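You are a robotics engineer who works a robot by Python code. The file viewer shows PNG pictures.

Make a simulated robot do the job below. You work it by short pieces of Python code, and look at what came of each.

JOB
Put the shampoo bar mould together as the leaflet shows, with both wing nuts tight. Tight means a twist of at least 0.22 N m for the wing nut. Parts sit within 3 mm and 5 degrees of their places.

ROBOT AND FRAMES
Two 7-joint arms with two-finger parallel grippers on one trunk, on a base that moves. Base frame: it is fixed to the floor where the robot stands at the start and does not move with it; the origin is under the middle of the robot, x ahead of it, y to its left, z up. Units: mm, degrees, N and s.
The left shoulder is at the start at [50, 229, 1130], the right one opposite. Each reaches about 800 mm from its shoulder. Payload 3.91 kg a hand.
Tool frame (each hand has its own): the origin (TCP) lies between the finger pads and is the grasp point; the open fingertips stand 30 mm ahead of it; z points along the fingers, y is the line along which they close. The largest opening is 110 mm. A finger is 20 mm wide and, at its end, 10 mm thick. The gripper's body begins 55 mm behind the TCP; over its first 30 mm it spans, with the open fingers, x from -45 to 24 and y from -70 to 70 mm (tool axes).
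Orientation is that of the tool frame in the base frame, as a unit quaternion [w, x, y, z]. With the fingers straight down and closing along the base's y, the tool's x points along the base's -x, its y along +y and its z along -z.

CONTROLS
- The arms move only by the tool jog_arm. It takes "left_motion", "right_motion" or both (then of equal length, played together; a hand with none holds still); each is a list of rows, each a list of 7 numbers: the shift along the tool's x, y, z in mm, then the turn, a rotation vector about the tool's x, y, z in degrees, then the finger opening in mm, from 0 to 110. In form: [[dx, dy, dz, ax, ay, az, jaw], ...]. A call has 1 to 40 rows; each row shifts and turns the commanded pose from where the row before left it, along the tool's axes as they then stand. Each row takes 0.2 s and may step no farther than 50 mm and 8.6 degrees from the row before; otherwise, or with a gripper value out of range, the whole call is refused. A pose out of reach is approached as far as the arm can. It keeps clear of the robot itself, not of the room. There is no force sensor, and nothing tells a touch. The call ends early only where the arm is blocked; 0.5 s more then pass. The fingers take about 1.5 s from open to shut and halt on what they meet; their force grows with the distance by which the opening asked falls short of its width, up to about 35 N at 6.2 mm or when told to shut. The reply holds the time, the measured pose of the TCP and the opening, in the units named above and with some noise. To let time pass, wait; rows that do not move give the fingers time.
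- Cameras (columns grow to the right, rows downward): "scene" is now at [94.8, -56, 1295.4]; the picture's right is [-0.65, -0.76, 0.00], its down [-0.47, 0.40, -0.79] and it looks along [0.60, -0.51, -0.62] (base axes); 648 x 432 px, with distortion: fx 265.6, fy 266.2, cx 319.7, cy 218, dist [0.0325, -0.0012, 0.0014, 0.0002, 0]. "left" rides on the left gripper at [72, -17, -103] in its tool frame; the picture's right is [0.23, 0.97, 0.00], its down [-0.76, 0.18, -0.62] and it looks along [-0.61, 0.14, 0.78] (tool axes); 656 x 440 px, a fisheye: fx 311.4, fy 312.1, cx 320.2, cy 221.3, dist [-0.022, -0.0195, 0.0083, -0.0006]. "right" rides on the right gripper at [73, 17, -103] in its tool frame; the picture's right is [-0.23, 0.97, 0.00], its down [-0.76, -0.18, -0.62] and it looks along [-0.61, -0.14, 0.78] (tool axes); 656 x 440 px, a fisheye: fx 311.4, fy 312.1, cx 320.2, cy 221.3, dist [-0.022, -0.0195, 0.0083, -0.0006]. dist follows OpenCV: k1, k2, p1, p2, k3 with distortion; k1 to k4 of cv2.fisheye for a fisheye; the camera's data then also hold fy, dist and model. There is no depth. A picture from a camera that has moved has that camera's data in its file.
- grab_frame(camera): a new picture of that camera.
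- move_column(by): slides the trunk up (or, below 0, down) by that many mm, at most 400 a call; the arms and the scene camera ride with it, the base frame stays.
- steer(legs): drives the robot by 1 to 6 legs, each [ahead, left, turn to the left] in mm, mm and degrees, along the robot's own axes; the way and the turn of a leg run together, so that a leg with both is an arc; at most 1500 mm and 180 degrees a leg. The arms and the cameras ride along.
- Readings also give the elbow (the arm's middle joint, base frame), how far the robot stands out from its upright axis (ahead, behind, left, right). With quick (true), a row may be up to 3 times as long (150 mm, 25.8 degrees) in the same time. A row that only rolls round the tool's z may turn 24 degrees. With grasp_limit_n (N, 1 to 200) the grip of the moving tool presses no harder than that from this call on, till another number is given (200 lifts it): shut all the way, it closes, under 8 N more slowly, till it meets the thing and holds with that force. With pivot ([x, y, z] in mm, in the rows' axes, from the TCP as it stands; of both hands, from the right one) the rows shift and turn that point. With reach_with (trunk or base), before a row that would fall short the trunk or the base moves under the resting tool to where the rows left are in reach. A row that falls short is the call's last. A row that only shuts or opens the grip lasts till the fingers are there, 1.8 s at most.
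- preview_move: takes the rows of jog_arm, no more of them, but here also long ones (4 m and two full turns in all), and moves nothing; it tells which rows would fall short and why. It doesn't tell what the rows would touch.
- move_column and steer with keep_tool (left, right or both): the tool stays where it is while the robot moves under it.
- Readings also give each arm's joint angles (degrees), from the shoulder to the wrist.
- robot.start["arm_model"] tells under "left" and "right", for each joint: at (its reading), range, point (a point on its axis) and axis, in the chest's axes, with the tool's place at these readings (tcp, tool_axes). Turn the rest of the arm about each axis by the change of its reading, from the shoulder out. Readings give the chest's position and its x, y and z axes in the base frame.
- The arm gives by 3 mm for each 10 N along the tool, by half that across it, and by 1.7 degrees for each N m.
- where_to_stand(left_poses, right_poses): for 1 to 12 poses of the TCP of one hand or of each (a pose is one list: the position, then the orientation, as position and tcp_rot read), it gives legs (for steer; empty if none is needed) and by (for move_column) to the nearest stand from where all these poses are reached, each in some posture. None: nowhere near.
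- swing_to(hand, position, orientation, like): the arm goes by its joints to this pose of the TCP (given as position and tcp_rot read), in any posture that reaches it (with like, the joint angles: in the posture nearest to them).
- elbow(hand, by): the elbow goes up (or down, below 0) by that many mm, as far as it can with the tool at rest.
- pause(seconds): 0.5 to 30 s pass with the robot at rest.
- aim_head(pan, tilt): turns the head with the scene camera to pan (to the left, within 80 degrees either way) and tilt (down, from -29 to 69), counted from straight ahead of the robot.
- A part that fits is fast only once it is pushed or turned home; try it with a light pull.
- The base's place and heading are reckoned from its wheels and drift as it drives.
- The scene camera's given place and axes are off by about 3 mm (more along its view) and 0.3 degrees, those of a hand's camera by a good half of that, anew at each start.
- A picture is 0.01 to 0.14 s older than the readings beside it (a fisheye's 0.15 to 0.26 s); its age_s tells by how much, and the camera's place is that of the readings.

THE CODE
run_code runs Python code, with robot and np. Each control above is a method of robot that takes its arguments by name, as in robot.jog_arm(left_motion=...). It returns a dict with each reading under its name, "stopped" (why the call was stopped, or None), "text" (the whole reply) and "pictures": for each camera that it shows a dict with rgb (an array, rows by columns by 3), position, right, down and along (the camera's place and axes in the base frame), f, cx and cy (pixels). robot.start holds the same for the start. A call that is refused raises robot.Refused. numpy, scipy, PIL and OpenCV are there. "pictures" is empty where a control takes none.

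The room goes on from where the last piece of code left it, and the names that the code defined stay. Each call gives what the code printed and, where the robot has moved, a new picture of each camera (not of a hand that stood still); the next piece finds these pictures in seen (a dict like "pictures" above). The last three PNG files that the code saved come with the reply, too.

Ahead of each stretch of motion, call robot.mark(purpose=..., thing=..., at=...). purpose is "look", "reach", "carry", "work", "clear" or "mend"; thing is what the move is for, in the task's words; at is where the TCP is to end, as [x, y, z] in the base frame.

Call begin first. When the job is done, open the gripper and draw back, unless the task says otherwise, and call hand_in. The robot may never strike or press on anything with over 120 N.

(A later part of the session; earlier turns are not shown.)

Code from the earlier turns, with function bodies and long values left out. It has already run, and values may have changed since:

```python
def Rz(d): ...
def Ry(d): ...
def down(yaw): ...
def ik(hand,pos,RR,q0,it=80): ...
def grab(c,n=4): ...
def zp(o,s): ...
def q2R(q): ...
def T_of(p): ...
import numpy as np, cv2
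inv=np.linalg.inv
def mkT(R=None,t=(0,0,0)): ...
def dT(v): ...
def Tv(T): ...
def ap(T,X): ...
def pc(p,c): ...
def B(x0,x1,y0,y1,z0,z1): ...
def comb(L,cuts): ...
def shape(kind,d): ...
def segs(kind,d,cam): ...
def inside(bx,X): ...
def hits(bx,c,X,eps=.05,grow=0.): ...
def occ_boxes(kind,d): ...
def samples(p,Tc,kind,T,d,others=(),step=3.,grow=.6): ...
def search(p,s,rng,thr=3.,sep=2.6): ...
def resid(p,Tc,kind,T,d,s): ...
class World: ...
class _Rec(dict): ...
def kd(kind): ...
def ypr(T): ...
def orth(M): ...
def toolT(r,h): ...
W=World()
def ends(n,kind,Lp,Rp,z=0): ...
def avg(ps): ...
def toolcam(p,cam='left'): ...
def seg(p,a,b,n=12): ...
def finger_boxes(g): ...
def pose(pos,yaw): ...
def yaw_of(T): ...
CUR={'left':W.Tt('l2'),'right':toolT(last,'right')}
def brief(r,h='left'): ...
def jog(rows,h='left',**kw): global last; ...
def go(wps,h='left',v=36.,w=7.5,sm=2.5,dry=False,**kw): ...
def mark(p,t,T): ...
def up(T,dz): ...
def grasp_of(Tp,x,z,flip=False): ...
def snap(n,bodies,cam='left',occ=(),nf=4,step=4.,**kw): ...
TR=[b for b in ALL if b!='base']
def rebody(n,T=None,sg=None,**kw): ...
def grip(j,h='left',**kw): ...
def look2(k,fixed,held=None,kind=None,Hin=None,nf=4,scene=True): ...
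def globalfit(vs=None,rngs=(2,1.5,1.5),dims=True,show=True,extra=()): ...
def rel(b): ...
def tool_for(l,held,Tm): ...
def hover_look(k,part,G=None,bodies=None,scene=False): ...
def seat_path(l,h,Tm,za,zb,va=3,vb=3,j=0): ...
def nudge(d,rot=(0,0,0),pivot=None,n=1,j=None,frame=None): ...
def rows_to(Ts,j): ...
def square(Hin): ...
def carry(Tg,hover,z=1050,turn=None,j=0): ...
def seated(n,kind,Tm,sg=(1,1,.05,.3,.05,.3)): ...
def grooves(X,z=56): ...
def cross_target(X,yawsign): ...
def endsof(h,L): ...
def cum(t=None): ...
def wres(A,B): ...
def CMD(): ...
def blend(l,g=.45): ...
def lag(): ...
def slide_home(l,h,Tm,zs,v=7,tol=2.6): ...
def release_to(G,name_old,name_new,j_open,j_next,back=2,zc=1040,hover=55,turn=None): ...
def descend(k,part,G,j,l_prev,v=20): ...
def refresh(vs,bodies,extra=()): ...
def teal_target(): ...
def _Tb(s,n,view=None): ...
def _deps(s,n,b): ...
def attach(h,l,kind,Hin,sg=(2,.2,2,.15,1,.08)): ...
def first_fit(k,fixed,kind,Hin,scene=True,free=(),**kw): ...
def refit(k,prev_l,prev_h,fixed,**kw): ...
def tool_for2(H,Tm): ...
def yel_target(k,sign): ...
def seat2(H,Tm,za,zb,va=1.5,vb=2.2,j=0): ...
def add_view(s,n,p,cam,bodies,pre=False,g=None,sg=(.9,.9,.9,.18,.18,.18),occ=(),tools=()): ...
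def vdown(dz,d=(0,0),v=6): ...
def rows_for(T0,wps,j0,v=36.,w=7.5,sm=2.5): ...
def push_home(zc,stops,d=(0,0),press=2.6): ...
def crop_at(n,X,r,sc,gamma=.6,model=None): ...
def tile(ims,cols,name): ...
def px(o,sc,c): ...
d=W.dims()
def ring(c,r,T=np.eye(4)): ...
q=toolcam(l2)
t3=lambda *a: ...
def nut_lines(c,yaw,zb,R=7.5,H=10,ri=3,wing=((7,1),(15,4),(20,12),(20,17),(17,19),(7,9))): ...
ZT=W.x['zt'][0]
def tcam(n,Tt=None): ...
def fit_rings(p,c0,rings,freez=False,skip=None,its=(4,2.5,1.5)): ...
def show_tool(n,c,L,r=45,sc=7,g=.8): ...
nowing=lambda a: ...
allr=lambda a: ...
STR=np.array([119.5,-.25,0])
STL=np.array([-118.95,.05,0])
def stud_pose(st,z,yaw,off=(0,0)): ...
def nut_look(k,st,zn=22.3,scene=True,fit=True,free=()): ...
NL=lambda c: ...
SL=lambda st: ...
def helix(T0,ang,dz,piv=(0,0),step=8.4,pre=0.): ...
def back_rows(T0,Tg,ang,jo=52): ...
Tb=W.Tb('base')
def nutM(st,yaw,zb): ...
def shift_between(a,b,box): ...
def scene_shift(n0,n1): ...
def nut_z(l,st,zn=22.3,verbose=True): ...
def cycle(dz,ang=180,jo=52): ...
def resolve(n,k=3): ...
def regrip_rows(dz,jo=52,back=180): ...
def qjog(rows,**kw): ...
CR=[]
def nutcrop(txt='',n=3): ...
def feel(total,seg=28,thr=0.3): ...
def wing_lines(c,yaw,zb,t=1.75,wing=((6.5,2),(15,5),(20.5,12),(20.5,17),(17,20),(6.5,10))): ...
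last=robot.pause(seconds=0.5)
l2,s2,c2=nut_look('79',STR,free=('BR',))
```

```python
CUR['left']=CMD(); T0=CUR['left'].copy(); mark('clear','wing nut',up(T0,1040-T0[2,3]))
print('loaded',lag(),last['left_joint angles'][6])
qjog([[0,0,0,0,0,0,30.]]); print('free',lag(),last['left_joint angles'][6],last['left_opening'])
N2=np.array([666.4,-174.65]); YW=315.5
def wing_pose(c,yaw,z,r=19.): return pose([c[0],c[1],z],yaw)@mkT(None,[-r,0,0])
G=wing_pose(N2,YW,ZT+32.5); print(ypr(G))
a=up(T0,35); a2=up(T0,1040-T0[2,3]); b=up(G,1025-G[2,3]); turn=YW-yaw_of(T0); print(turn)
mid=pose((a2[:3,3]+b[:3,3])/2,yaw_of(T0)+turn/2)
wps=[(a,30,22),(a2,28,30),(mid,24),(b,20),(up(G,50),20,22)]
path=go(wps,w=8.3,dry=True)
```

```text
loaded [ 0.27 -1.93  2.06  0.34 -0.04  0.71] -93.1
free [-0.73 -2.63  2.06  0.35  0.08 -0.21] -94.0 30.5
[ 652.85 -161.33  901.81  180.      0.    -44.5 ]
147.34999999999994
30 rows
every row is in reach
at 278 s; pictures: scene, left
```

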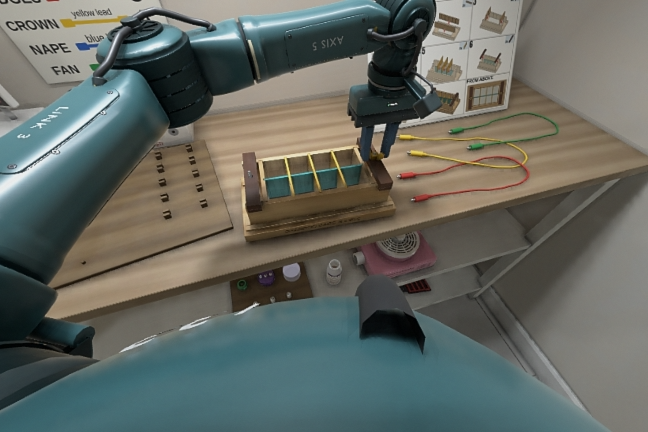

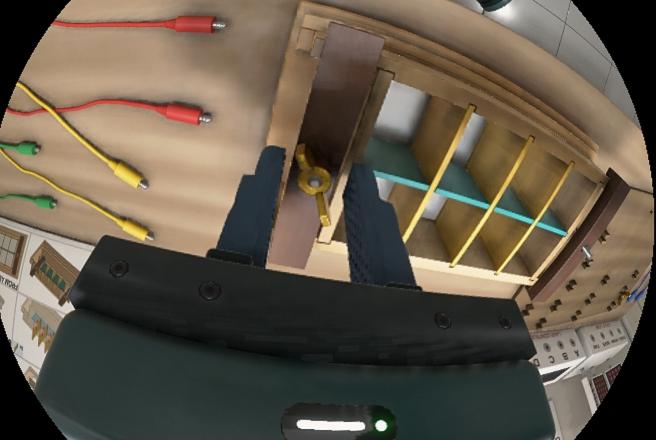

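```python
mark('reach','second wing nut',G)
go(wps,w=8.3)
last=robot.pause(seconds=0.5)
snap('l80',TR,nf=5); W.solve(['l80'],['v:l80'],rngs=(8,6,4,3,2,1.5),verbose=False)
Tt=W.Tt('l80'); print(ypr(Tt),wres(CMD(),Tt),lag(),np.median(np.concatenate([np.abs(m[2]['off']) for m in W.M])).round(2))
def wing_lines_w(c,yaw,zb,t=1.75,wing=((6.5,2),(15,5),(20.5,12),(20.5,17),(17,20),(6.5,10))):
    T=mkT(Rz(yaw),[c[0],c[1],zb]); L=[ring((0,0,10),7.5,T),ring((0,0,10),3.3,T)]
    for s_ in(-1,1):
        for y in(-t,t): L.append(ap(T,[[s_*a,y,b] for a,b in wing[2:]]))
    return L
Xn=np.r_[N2,ZT+10]
tile([crop_at('l80',Xn,50,7),crop_at('l80',Xn,50,7,model=wing_lines_w(N2,YW,ZT))],2,'b.png')
```

```text
t 284.3 stopped None | read [ 655.1  -163.5   954.4  -179.86    0.55  -44.67] open 20.0 q [79.4, 89.5, -78.5, 59.3, -91.0, 91.2, -36.4] chest z 1141.2
   meant [ 652.85 -161.33  951.81  180.      0.    -44.5 ]
[ 655.02 -163.28  954.98 -179.76    0.63  -44.77] [ 2.17 -1.94  3.18  0.62  0.28 -0.28] [ 2.35 -2.17  2.79  0.49  0.29 -0.17] 0.08
at 285 s; pictures: scene, left, b.png
```

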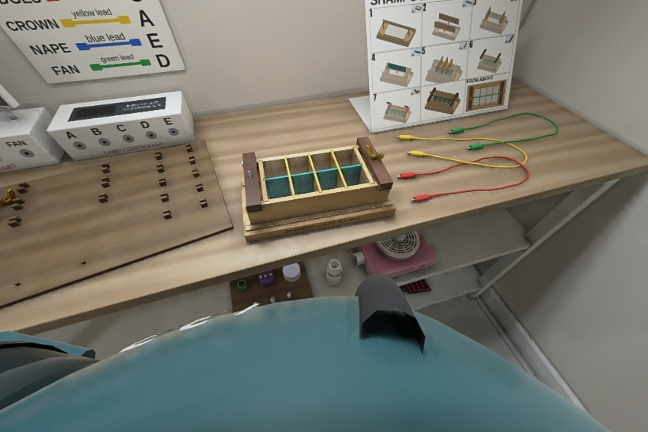

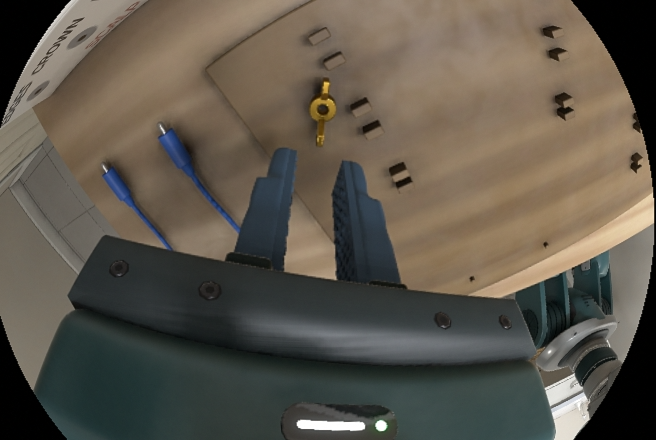

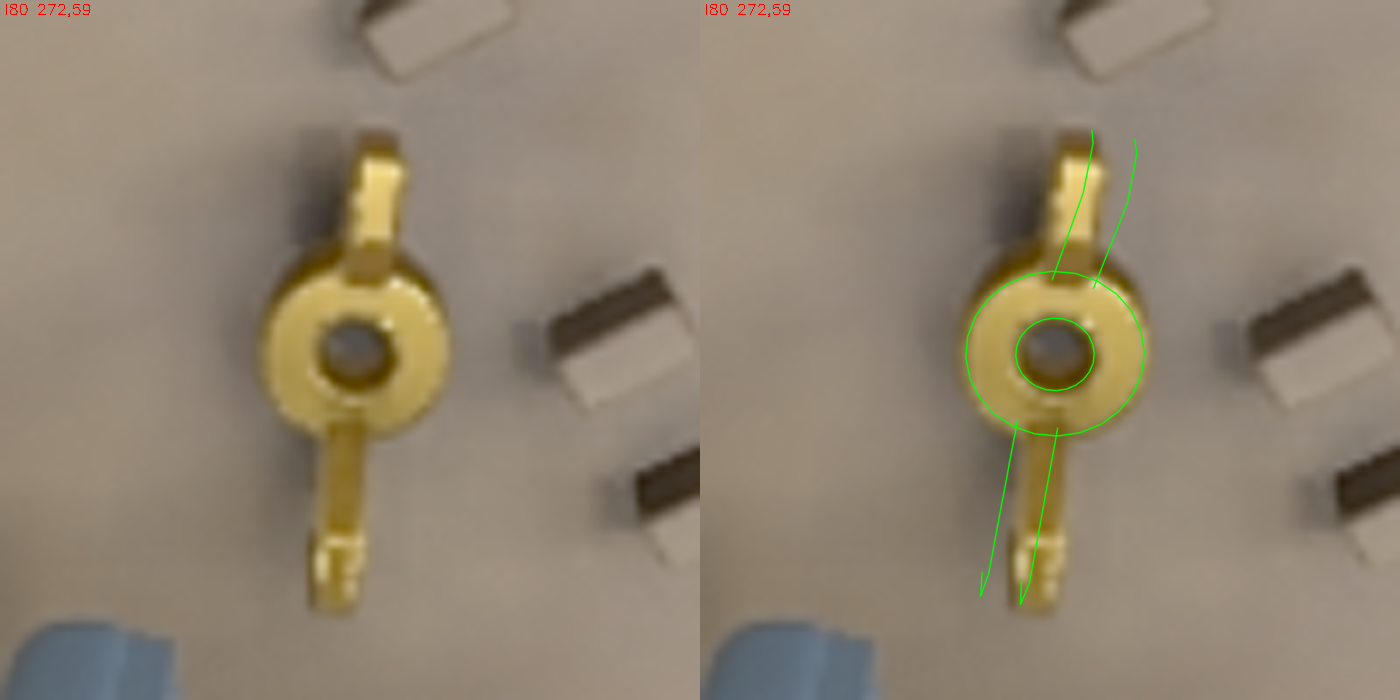

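```python
YW=323.
tile([crop_at('l80',Xn,50,7,model=wing_lines_w(N2,YW,ZT))],1,'a.png')
CUR['left']=CMD(); res=wres(CMD(),Tt)[:3]
G=wing_pose(N2,YW,ZT+33,19.5); Gc=mkT(None,-res*[.8,.8,.8])@G
mark('reach','second wing nut',G)
go([(up(Gc,22),18,18),(Gc,18,11)])
snap('l81',TR,nf=5); W.solve(['l81'],['v:l81'],rngs=(8,6,4,3,2,1.5),verbose=False)
Tt=W.Tt('l81'); print(ypr(Tt),'vs G',Tv(inv(G)@Tt),lag(),np.median(np.concatenate([np.abs(m[2]['off']) for m in W.M])).round(2))
c0=ap(inv(Tt),Xn); c,dr,e=fit_rings(tcam('l81'),c0,[(7.58,0,nowing),(3.4,0,allr)]); print(c0,c,dr,e)
tile([crop_at('l81',Xn,60,6),crop_at('l81',Xn,60,6,model=wing_lines_w(N2,YW,ZT))],2,'b.png')
```

```text
t 286.7 stopped None | read [ 650.2  -163.3   903.8  -179.82    0.54  -37.34] open 18.5 q [73.1, 89.6, -82.9, 60.0, -85.5, 81.8, -28.8] chest z 1141.2
   meant [ 649.09 -161.36  899.76  180.      0.    -37.  ]
[ 649.75 -162.07  904.32 -179.58    0.41  -37.35] vs G [-1.36 -0.02 -2.01  0.42 -0.41  0.35] [ 1.11 -1.94  4.04  0.47  0.33 -0.34] 0.16
[21.04  0.08 24.86] [19.17  0.1  24.86] [0.13 0.13] 0.21111135754895244
at 287 s; pictures: scene, left, a.png, b.png
```

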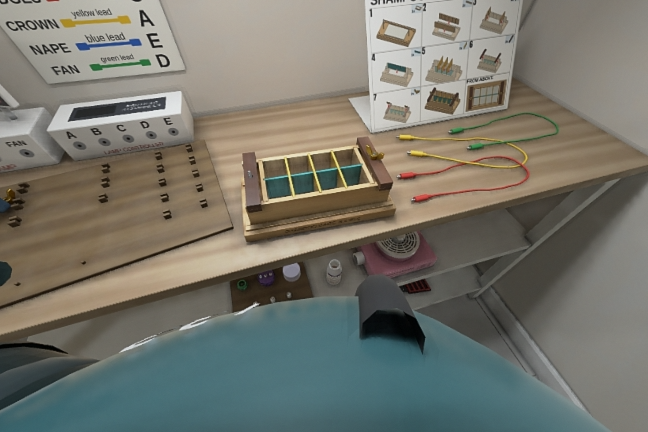

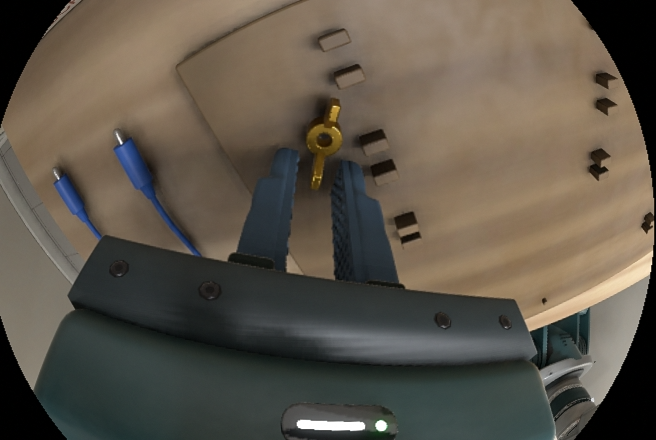

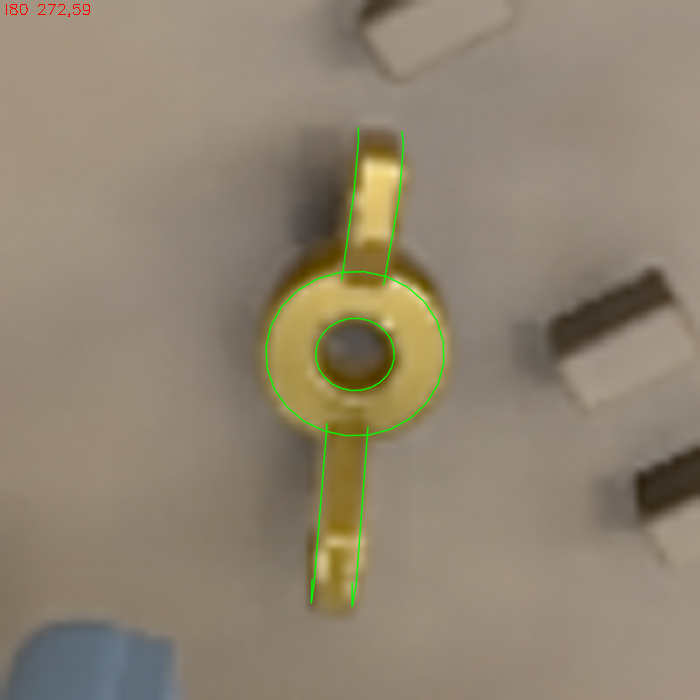

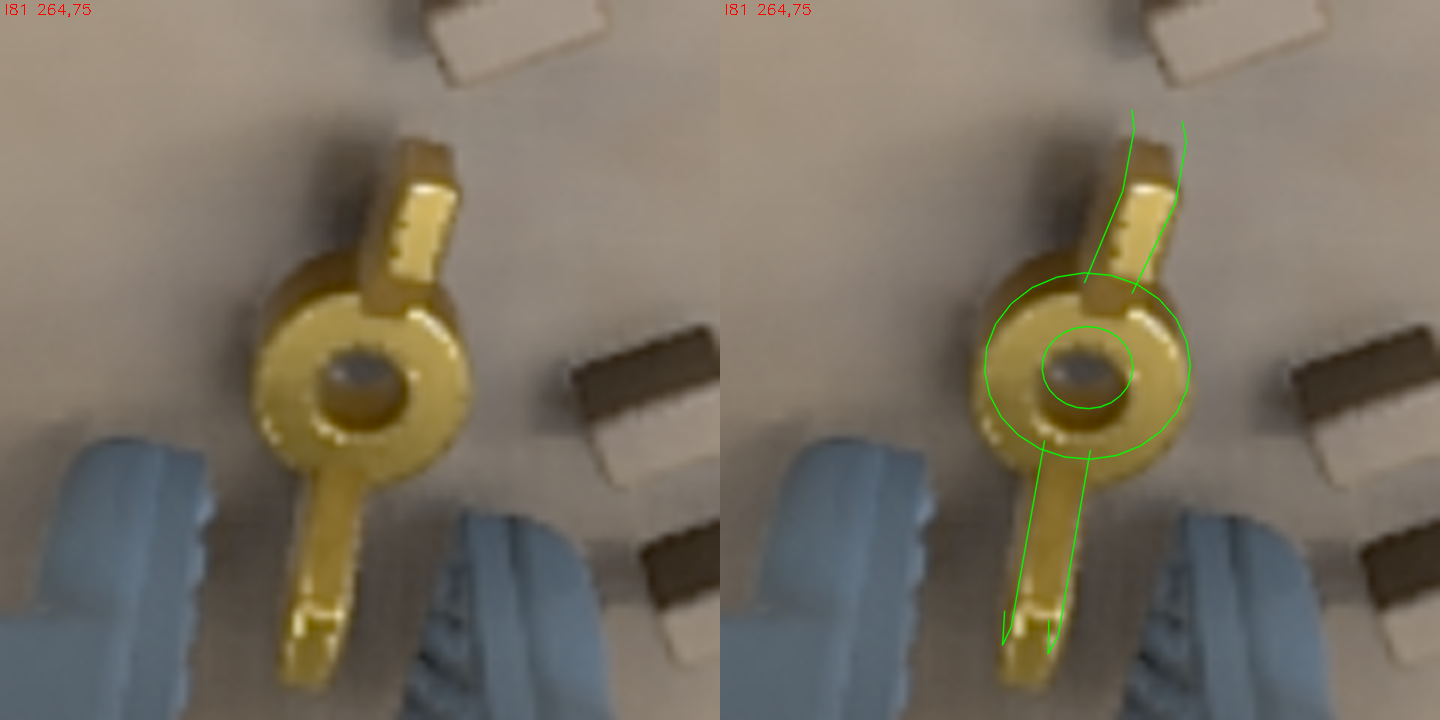

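```python
CUR['left']=CMD()
grip(0)
snap('l82',TR,nf=5)
c,dr,e=fit_rings(tcam('l82'),[19.2,0,24.6],[(7.58,0,nowing),(3.4,0,allr)]); print(c,dr,e)
c2,dr,e=fit_rings(tcam('l82'),[19.2,0,24.6],[(7.58,0,nowing),(3.4,0,allr)],freez=True); print(c2,dr,e)
tile([show_tool('l81',c,None,r=55,sc=6),show_tool('l82',c,None,r=55,sc=6)],2,'b.png')
YL2=308.5
Tg=stud_pose(STL,80+7+34.6,YL2,off=(c[0],c[1])); T0=CUR['left']
wps2=[(up(T0,40),0,18),(up(T0,1030-T0[2,3]),0,30),(up(Tg,1035-Tg[2,3]),0),(Tg,0,16)]
path=go(wps2,dry=True); print(ypr(Tg))
```

```text
t 287.6 stopped None | read [ 650.1  -163.2   903.8  -179.82    0.54  -37.34] open 2.9 q [73.1, 89.6, -82.9, 60.1, -85.5, 81.8, -28.8] chest z 1141.2
   meant [ 649.09 -161.36  899.76  180.      0.    -37.  ]
[19.31  0.44 24.6 ] [0.09 0.19] 0.3326307046259692
[20.69  0.08 21.27] [-0.04  0.1 ] 0.3147180474013326
25 rows
every row is in reach
[ 420.41 -603.35 1005.53  180.      0.    -51.5 ]
at 288 s; pictures: scene, left, b.png
```

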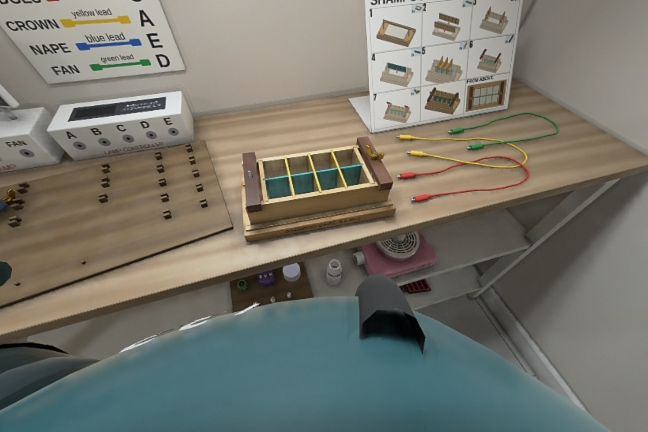

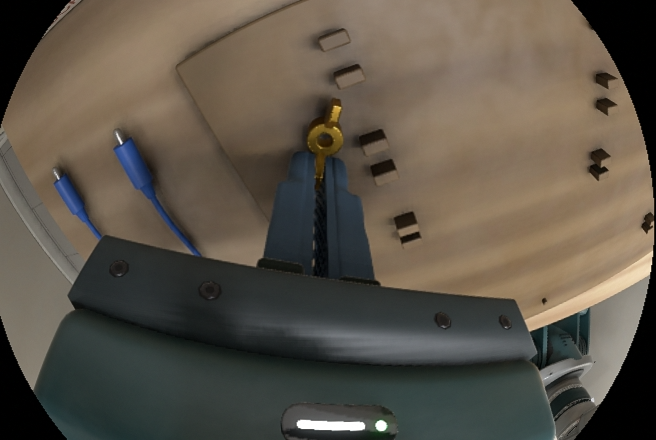

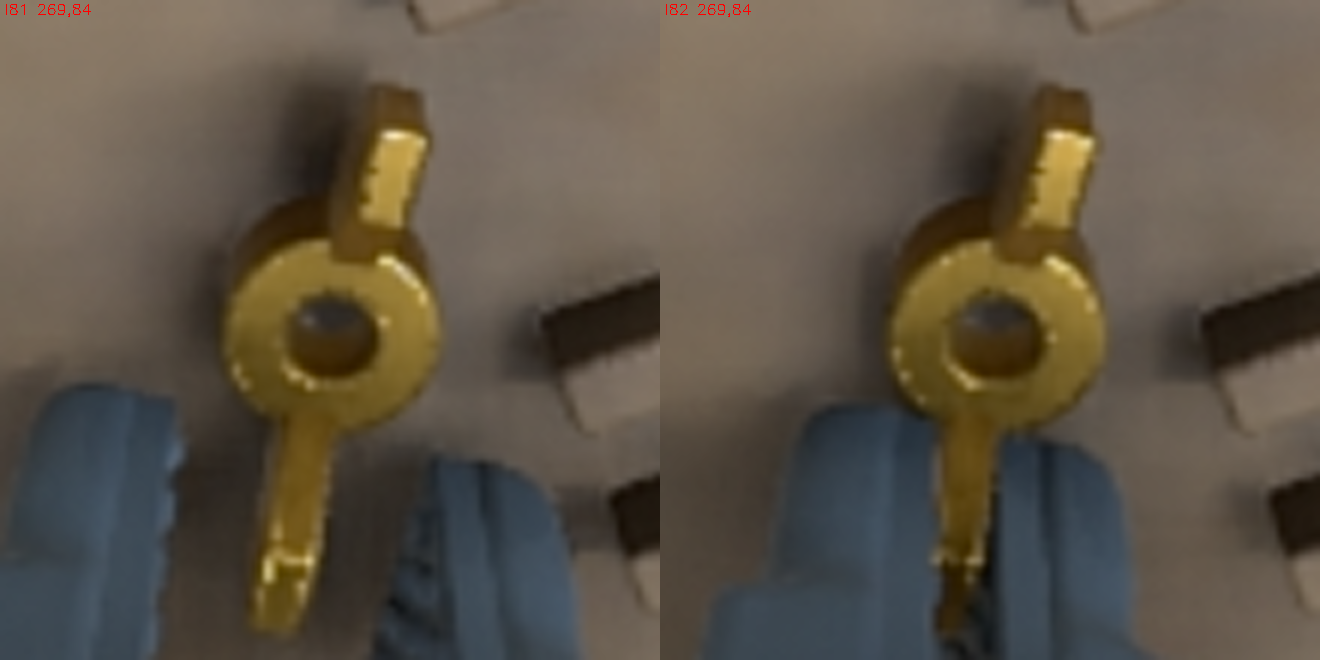

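```python
mark('carry','second wing nut',up(Tg,-13))
go(wps2)
last=robot.pause(seconds=0.5)
def nut_look2(k,st,c0,scene=True):
    l,s,_=nut_look(k,st,scene=scene,fit=False); Tt=W.Tt(l)
    c,dr,e=fit_rings(tcam(l),c0,[(7.58,0,nowing),(3.4,0,allr)]); print('nut in tool',c,dr,round(e,2),'in mould',ap(inv(W.Tb('base'))@Tt,c)); return l,s,c
l,s,c=nut_look2('83',STL,[19.3,0.4,24.6]); print(lag())
X=ap(Tb,[STL[0],STL[1],86]); Tt=W.Tt(l)
def held_lines(Tt,c):
    q=ap(Tt,c); return wing_lines_w(q[:2],yaw_of(Tt),q[2]-10)+[ring((q[0],q[1],q[2]-10),7.5,np.eye(4))]
studL=[ring((STL[0],STL[1],80),2.2,Tb),ring((STL[0],STL[1],68),3,Tb)]
tile([crop_at(l,X,50,7),crop_at(s,X,25,14),crop_at(l,X,50,7,model=held_lines(Tt,c)+studL),crop_at(s,X,25,14,model=held_lines(Tt,c)+studL)],2,'b.png')
```

```text
t 292.9 stopped None | read [ 418.7  -605.6  1007.1  -179.79    0.36  -51.69] open 2.9 q [84.5, 52.2, -72.8, 113.9, -87.6, 103.4, 48.4] chest z 1143.5
   meant [ 420.41 -603.35 1005.53  180.      0.    -51.5 ]
tool in mould [-130.19  -15.26  122.71 -179.95    0.39   52.33] residual [ 0.91 -0.28  1.11] [-0.28  0.27 -0.02] fit 0.19
stud tip in tool [19.27 -0.43 42.58]
nut in tool [19.4   0.41 24.6 ] [0.05 0.12] 0.2 in mould [-118.13   -0.27   97.98]
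[-1.61 -2.25  1.47  0.41  0.31 -0.09]
at 293 s; pictures: scene, left, b.png
```

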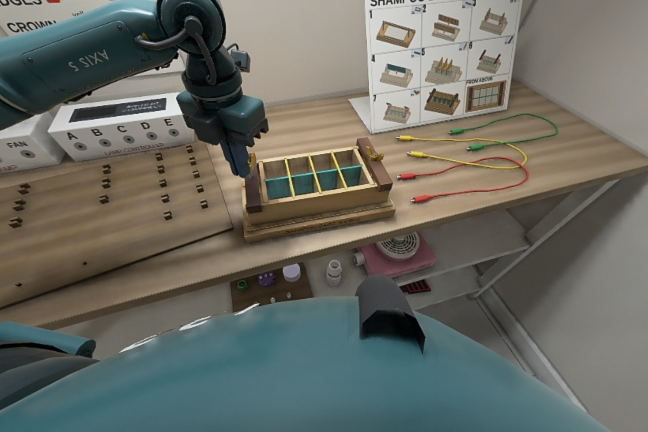

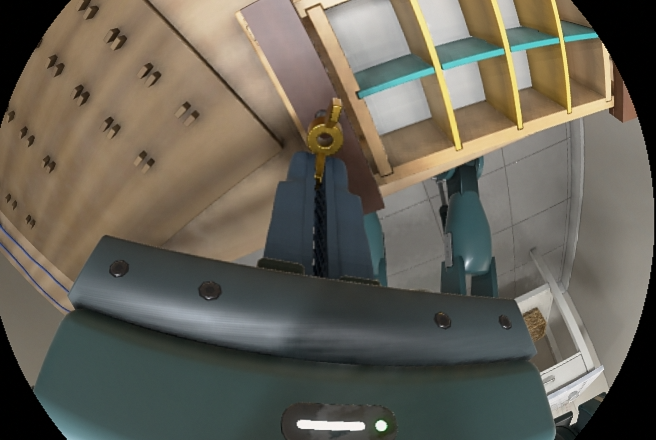

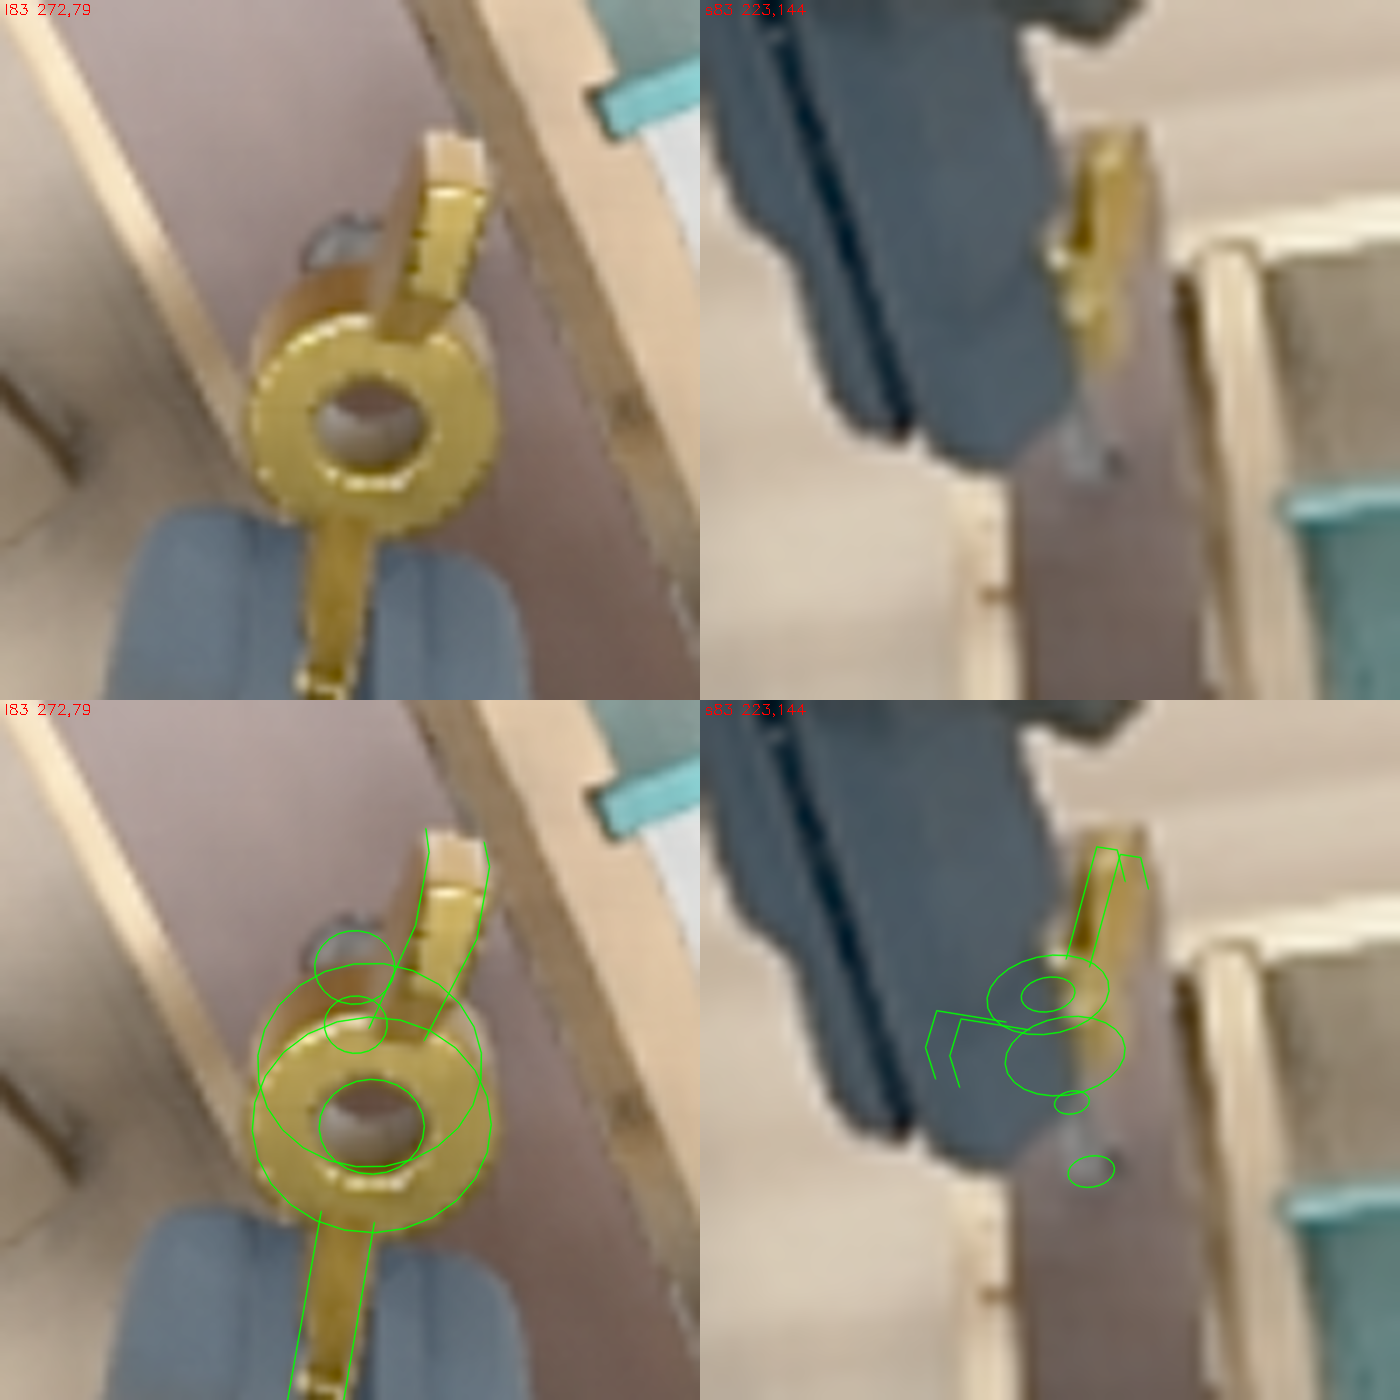

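```python
CUR['left']=CMD()
T1=nudge([-0.8,0.15,-3.]); jog(rows_to([T1,up(T1,-2.2),up(T1,-3.6)],0))
l,s,c=nut_look2('84',STL,[19.6,0.35,24.2]); print(lag())
X=ap(Tb,[STL[0],STL[1],82]); Tt=W.Tt(l)
tile([crop_at(l,X,50,7),crop_at(s,X,25,14)],2,'b.png')
```

```text
t 294.5 stopped None | read [ 421.5  -605.   1002.   -179.99    0.51  -51.59] open 2.9 q [86.8, 53.0, -75.9, 113.9, -86.8, 101.6, 47.9] chest z 1138.4
   meant [ 420.75 -602.61  998.93  180.      0.    -51.5 ]
tool in mould [-131.86  -13.94  116.16 -179.93    0.37   52.38] residual [0.04 0.88 1.16] [-0.24  0.28  0.03] fit 0.19
stud tip in tool [19.19  1.73 36.03]
nut in tool [19.5   0.37 24.2 ] [0.05 0.09] 0.2 in mould [-119.78    1.18   91.83]
[ 0.75 -2.39  3.07  0.41  0.31 -0.09]
at 294 s; pictures: scene, left, b.png
```

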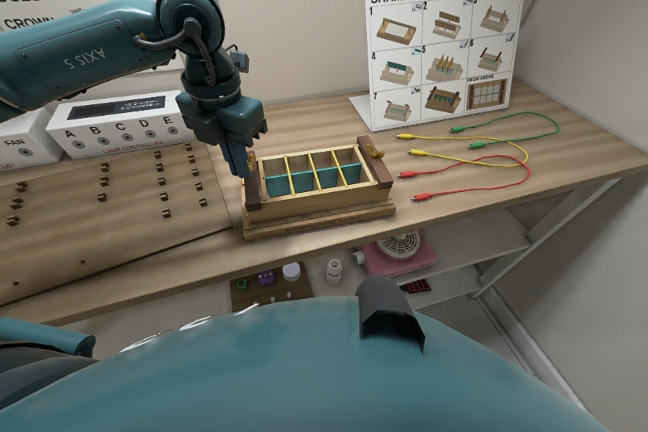

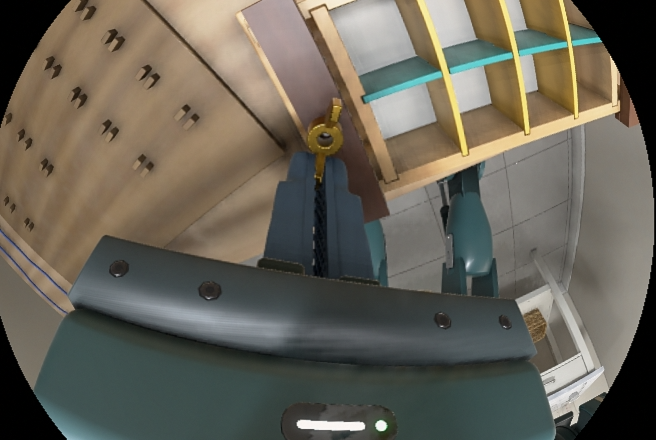

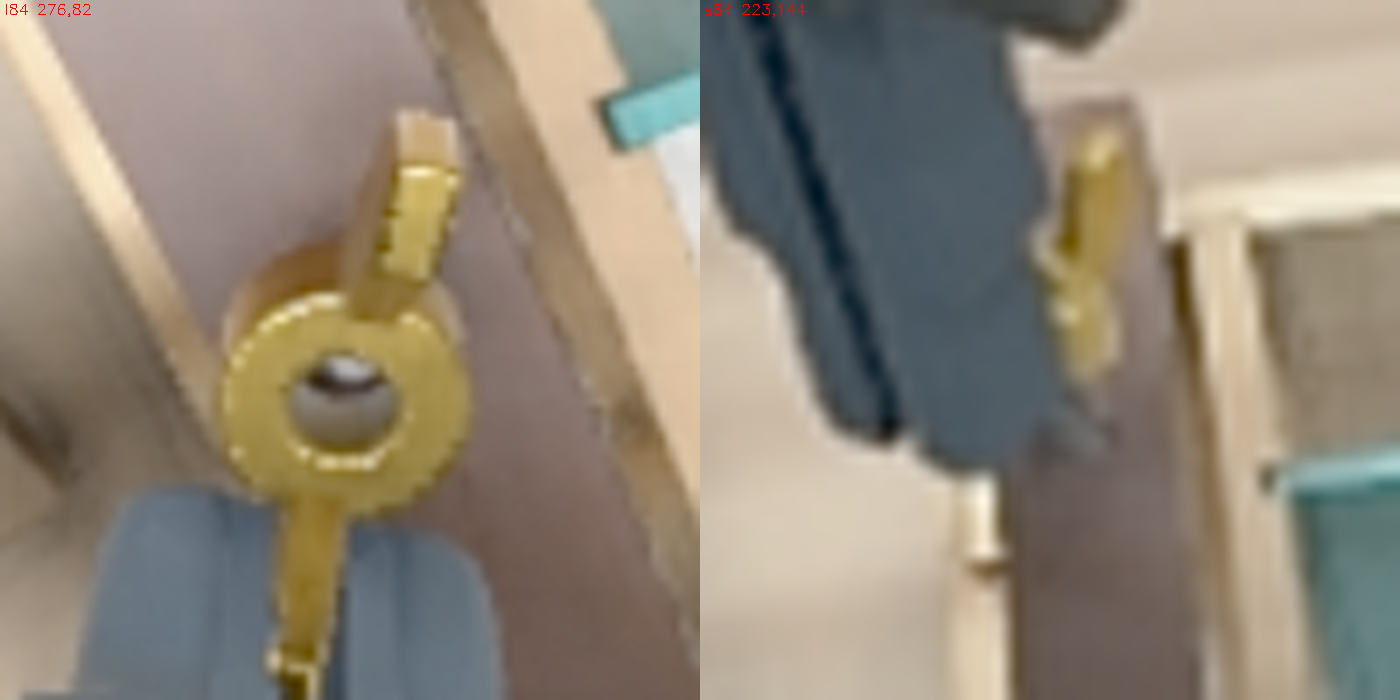

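```python
CUR['left']=CMD()
T1=nudge([0.6,-0.8,-0.8]); jog(rows_to([T1],0))
l,s,c=nut_look2('85',STL,[19.6,0.35,24.2],scene=False); q=ap(inv(Tb)@W.Tt(l),c); d=np.array(STL)-q[:2]; print('to go',d)
if np.linalg.norm(d)<0.75:
    T1=nudge([d[0]*.5,d[1]*.5,-1.0]); jog(rows_to([T1,up(T1,-1.5),up(T1,-3.2)],0))
    l,s,c=nut_look2('86',STL,[19.6,0.35,24.2]); print(lag())
    tile([crop_at(l,X,50,7),crop_at(s,X,25,14)],2,'b.png')
```

```text
t 294.9 stopped None | read [ 419.   -605.   1001.2  -180.      0.26  -51.7 ] open 2.9 q [86.8, 52.9, -75.9, 114.1, -86.8, 101.6, 48.2] chest z 1138.4
   meant [ 419.83 -603.    998.13  180.      0.    -51.5 ]
tool in mould [-131.92  -14.19  115.73 -179.94    0.37   52.36] residual [-0.63  1.43  1.53] [-0.25  0.27  0.01] fit 0.18
stud tip in tool [19.43  1.61 35.6 ]
nut in tool [19.53  0.38 24.2 ] [0.04 0.1 ] 0.22 in mould [-119.81    0.93   91.4 ]
Traceback (most recent call last):
  File "code123", line 3, in <module>
    l,s,c=nut_look2('85',STL,[19.6,0.35,24.2],scene=False); q=ap(inv(Tb)@W.Tt(l),c); d=np.array(STL)-q[:2]; print('to go',d)
                                                                                       ~~~~~~~~~~~~~^~~~~~
ValueError: operands could not be broadcast together with shapes (3,) (2,)
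at 295 s; pictures: scene
```

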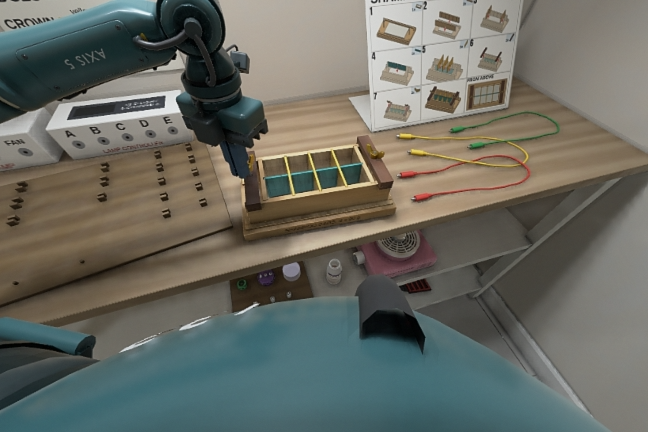

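```python
last=robot.pause(seconds=0.5)
l,s,c=nut_look2('86',STL,[19.6,0.35,24.2],scene=False); q=ap(inv(Tb)@W.Tt(l),c); d=np.array(STL)[:2]-q[:2]; print('to go',d,lag(),STL)
```

```text
tool in mould [-131.21  -15.3   115.72 -179.96    0.41   52.34] residual [0.09 0.33 1.52] [-0.3   0.28 -0.01] fit 0.18
stud tip in tool [19.9   0.35 35.58]
nut in tool [19.52  0.39 24.2 ] [0.05 0.09] 0.2 in mould [-119.09   -0.2    91.38]
to go [0.14 0.25] [-0.83 -2.    3.07  0.2   0.16 -0.2 ] [-118.95    0.05    0.  ]
at 295 s; pictures: scene
```

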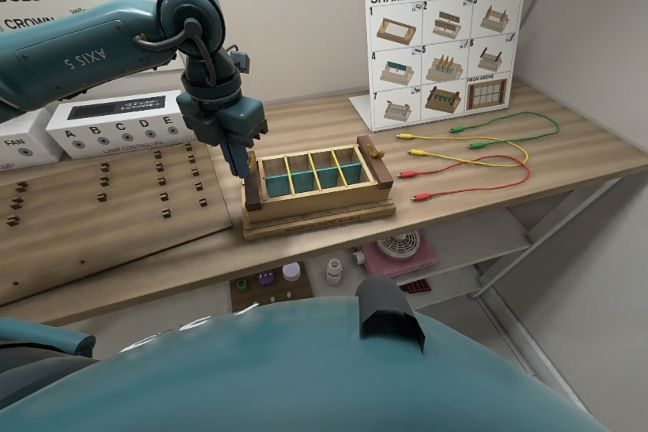

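```python
CUR['left']=CMD(); T0=CUR['left'].copy()
jog(rows_to([up(T0,-1.3),up(T0,-2.8),up(T0,-4.2)],0)); last=robot.pause(seconds=0.5)
l,s,c=nut_look2('87',STL,[19.6,0.35,24.2]); print(lag())
tile([crop_at(l,X,50,7),crop_at(s,X,25,14)],2,'b.png')
```

```text
t 296.5 stopped None | read [ 420.6  -605.    997.   -179.99    0.51  -51.59] open 2.9 q [86.2, 52.9, -76.1, 114.0, -87.4, 101.1, 48.0] chest z 1138.4
   meant [ 419.83 -603.    993.93  180.      0.    -51.5 ]
tool in mould [-131.15  -14.87  111.03 -179.92    0.36   52.33] residual [0.15 0.76 1.03] [-0.24  0.28 -0.02] fit 0.19
stud tip in tool [19.46  0.58 30.91]
nut in tool [19.49  0.42 24.2 ] [0.08 0.05] 0.25 in mould [-119.03    0.21   86.71]
[ 0.67 -2.    2.97  0.41  0.31 -0.09]
at 297 s; pictures: scene, left, b.png
```

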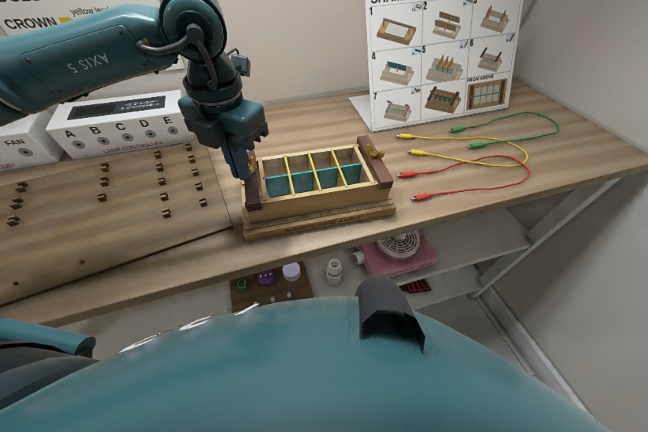

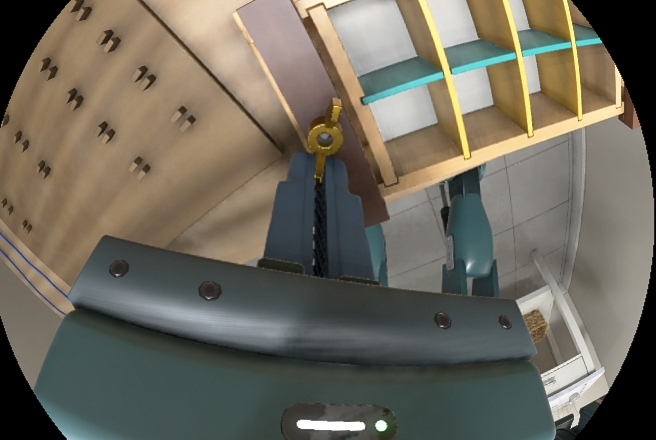

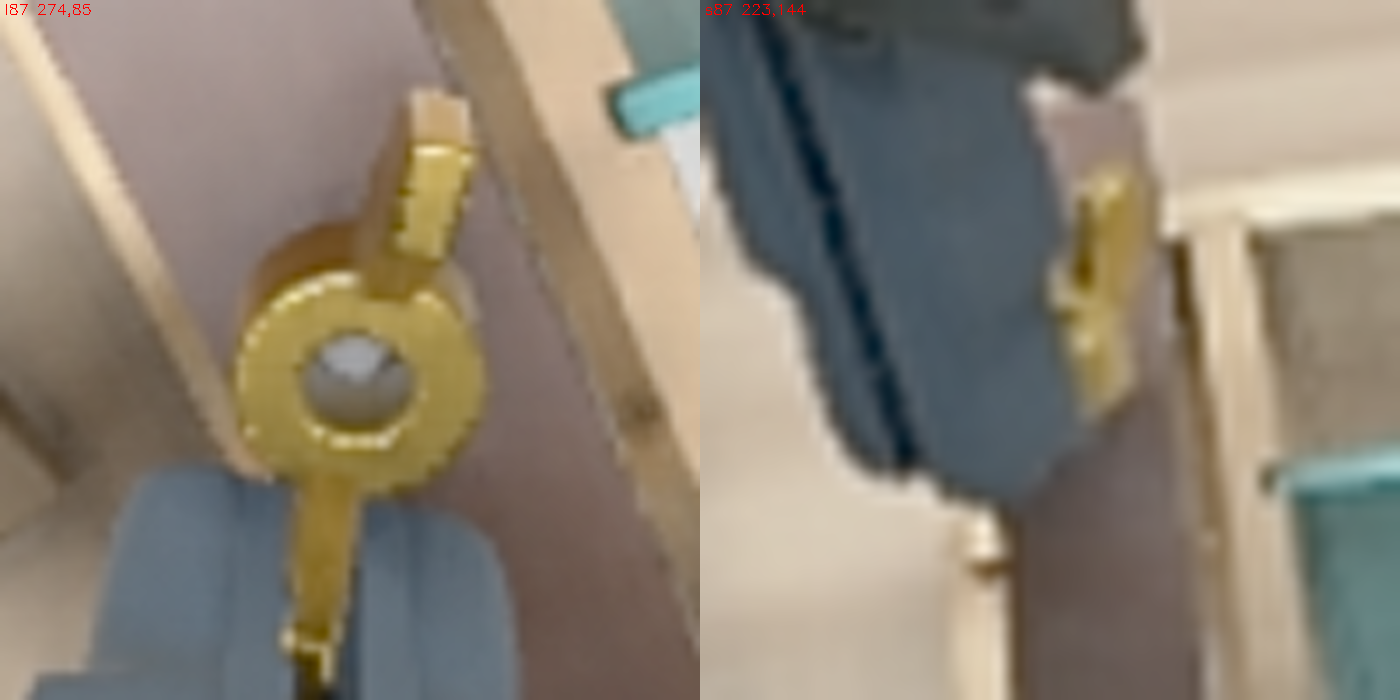

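```python
CUR['left']=CMD(); T0=CUR['left'].copy()
rows=rows_to([up(T0,-2.2),up(T0,-4.4)],0)+[[0,0,0,0,0,0,34.]]
jog(rows)
H=stud_pose((-119.05,-0.25),103.0,286.15); mark('work','second wing nut',H)
go([(H,30,8)],w=7.5)
last=robot.pause(seconds=0.5)
l,s,c=nut_look('88',STL); zt=nut_z(l,np.array(STL)); print(lag())
ym=yaw_of(inv(Tb)@W.Tt(l)); X=ap(Tb,[STL[0],STL[1],82])
tile([crop_at(l,X,50,7),crop_at(l,X,50,7,model=wing_lines(STL,ym+22.5,zt-10))],2,'b.png')
pv=robot.preview_move(left_motion=[[0,0,0,0,0,22.5,0]]*8); print(pv['text'][:200]); print(last['text'])
```

```text
t 298.0 stopped None | read [ 420.2  -605.2   992.8  -180.      0.26  -51.7 ] open 33.8 q [85.8, 53.0, -76.3, 114.2, -87.8, 100.7, 48.0] chest z 1138.4
   meant [ 419.83 -603.    989.53  180.      0.    -51.5 ]
t 299.5 stopped None | read [ 430.5  -621.2   989.5   179.98    0.41  -74.31] open 30.8 q [85.3, 50.1, -76.4, 109.8, -89.2, 100.8, 23.7] chest z 1138.4
   meant [ 431.82 -618.57  986.93  180.      0.    -73.85]
tool in mould [-118.38   -0.04  103.82  179.94    0.57   29.69] residual [0.67 0.21 0.82] [-0.33  0.46 -0.31] fit 0.2
stud tip in tool [-0.22 -0.39 23.83]
nut in tool [-0.56 -0.57 22.3 ] [ 0.35 -0.08] 0.14 in mould [-119.32    0.04   81.53]
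l88 hub top z 82.0 miss [-0.15  0.18] dr [ 0.35 -0.07] e 0.14
[-1.52 -2.63  2.67  0.39  0.14 -0.14]
every row is in reach
time_s: 300.0
left_position: [430.3, -621.2, 989.6]
left_tcp_rot: [-0.002, 0.799, -0.602, -0.003]
left_opening: 30.8
left_joint angles: [85.3, 50.1, -76.4, 109.8, -89.2, 100.8, 23.8]
left_elbow: [454.9, -328.6, 1124.7]
right_position: [-12.8, -934.5, 1189.7]
right_tcp_rot: [0.0, 0.33, 0.944, 0.001]
right_opening: 110.0
right_joint angles: [3.7, 118.5, 33.5, 119.5, -45.7, 103.5, -137.1]
right_elbow: [-299.7, -943.3, 1299.8]
trunk travel left (down, up): [-361.0, 142.0]
robot x, y, heading: [-38.3, -517.1, -38.5]
stands out: [525.0, 295.0, 521.0, 570.0]
chest position: [-37.6, -519.2, 1138.4]
chest axes: [[0.7826, -0.6226, 0.0], [0.6226, 0.7826, 0.0], [0.0, 0.0, 1.0]]
head pan, tilt: [12.0, 52.0]
at 300 s; pictures: scene, left, b.png
```

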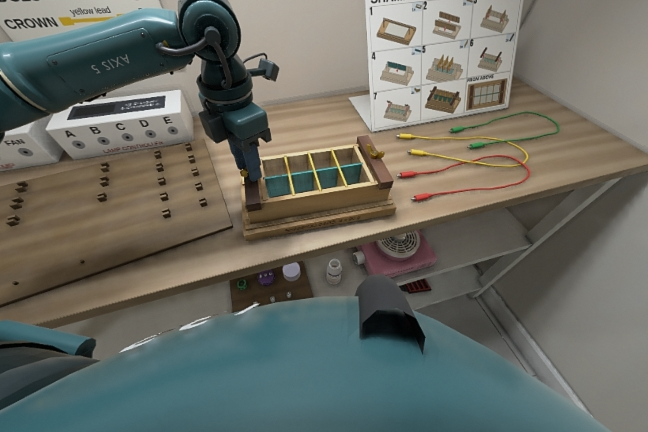

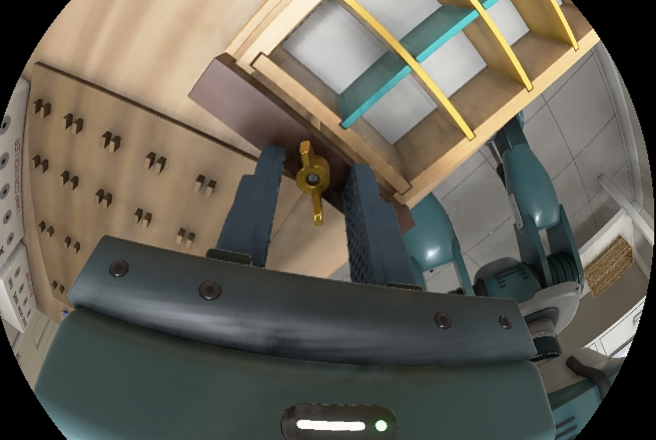

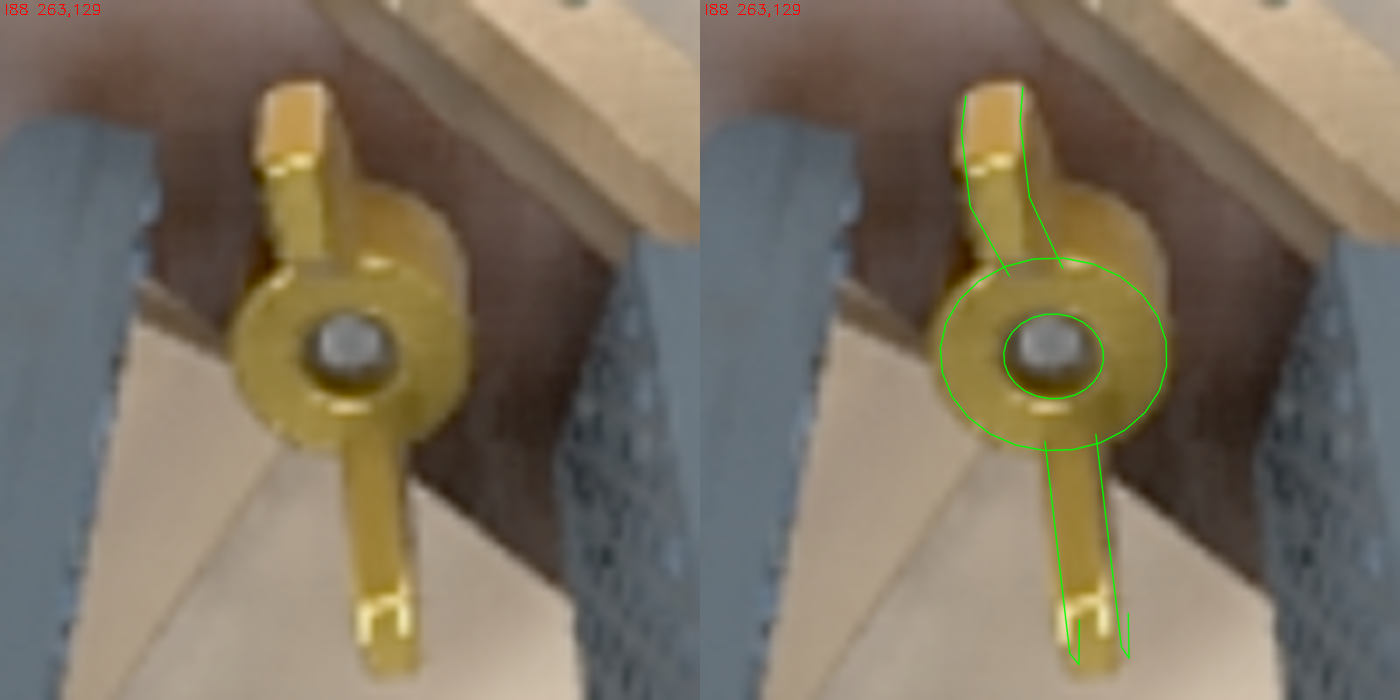

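```python
CUR['left']=CMD(); mark('work','second wing nut',up(CUR['left'],-1.8))
qjog([[0,0,0,0,0,0,0.]]); print(last['left_opening']); CR.clear(); nutcrop('gripped')
qjog([[0,0,0.8,0,0,8,0.]]+[[0,0,0,0,0,172/8,0.]]*8); print(lag(),last['left_opening']); nutcrop('1')
for i,dz in enumerate((0.,0.5,0.5)):
    if lag()[5]>0.6 or last['stopped'] or not 13<last['left_opening']<15.6: print('halt'); break
    qjog(cycle(dz)); print(lag(),last['left_opening'],last['left_joint angles'][6]); nutcrop(str(i+2))
last=robot.pause(seconds=0.5)
l,s,c=nut_look('89',STL); zt=nut_z(l,np.array(STL)); scene_shift('s88',s)
tile(list(CR),min(len(CR),5),'b.png')
```

```text
13.5
[-0.12 -0.73  3.27  0.48  0.07 -0.05] 13.5
[ 0.28 -0.33  3.07  0.39  0.14 -0.05] 13.5 -156.3
[ 0.38 -0.33  3.87  0.53  0.32 -0.21] 13.5 -156.4
[ 0.28 -0.73  1.67  0.16  0.02 -0.05] 13.5 -156.2
tool in mould [-117.94    0.14  103.18 -179.69   -0.49 -150.2 ] residual [1.11 0.39 1.98] [-0.51  0.27 -0.2 ] fit 0.43
stud tip in tool [ 0.72  0.54 23.18]
nut in tool [ 0.19  0.35 22.3 ] [-0.16  0.17] 0.17 in mould [-118.38    0.15   80.88]
l89 hub top z 81.61 miss [ 0.2  -0.24] dr [-0.13  0.21] e 0.17
s88 s89 {'mouldL': (array([-0.17,  0.43], dtype=float32), 0.914), 'mouldR': (array([0.07, 0.39], dtype=float32), 0.962), 'leads': (array([-0.18,  0.38], dtype=float32), 0.954), 'tray': (array([0.3 , 0.32], dtype=float32), 0.969)}
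at 321 s; pictures: scene, left, b.png
```

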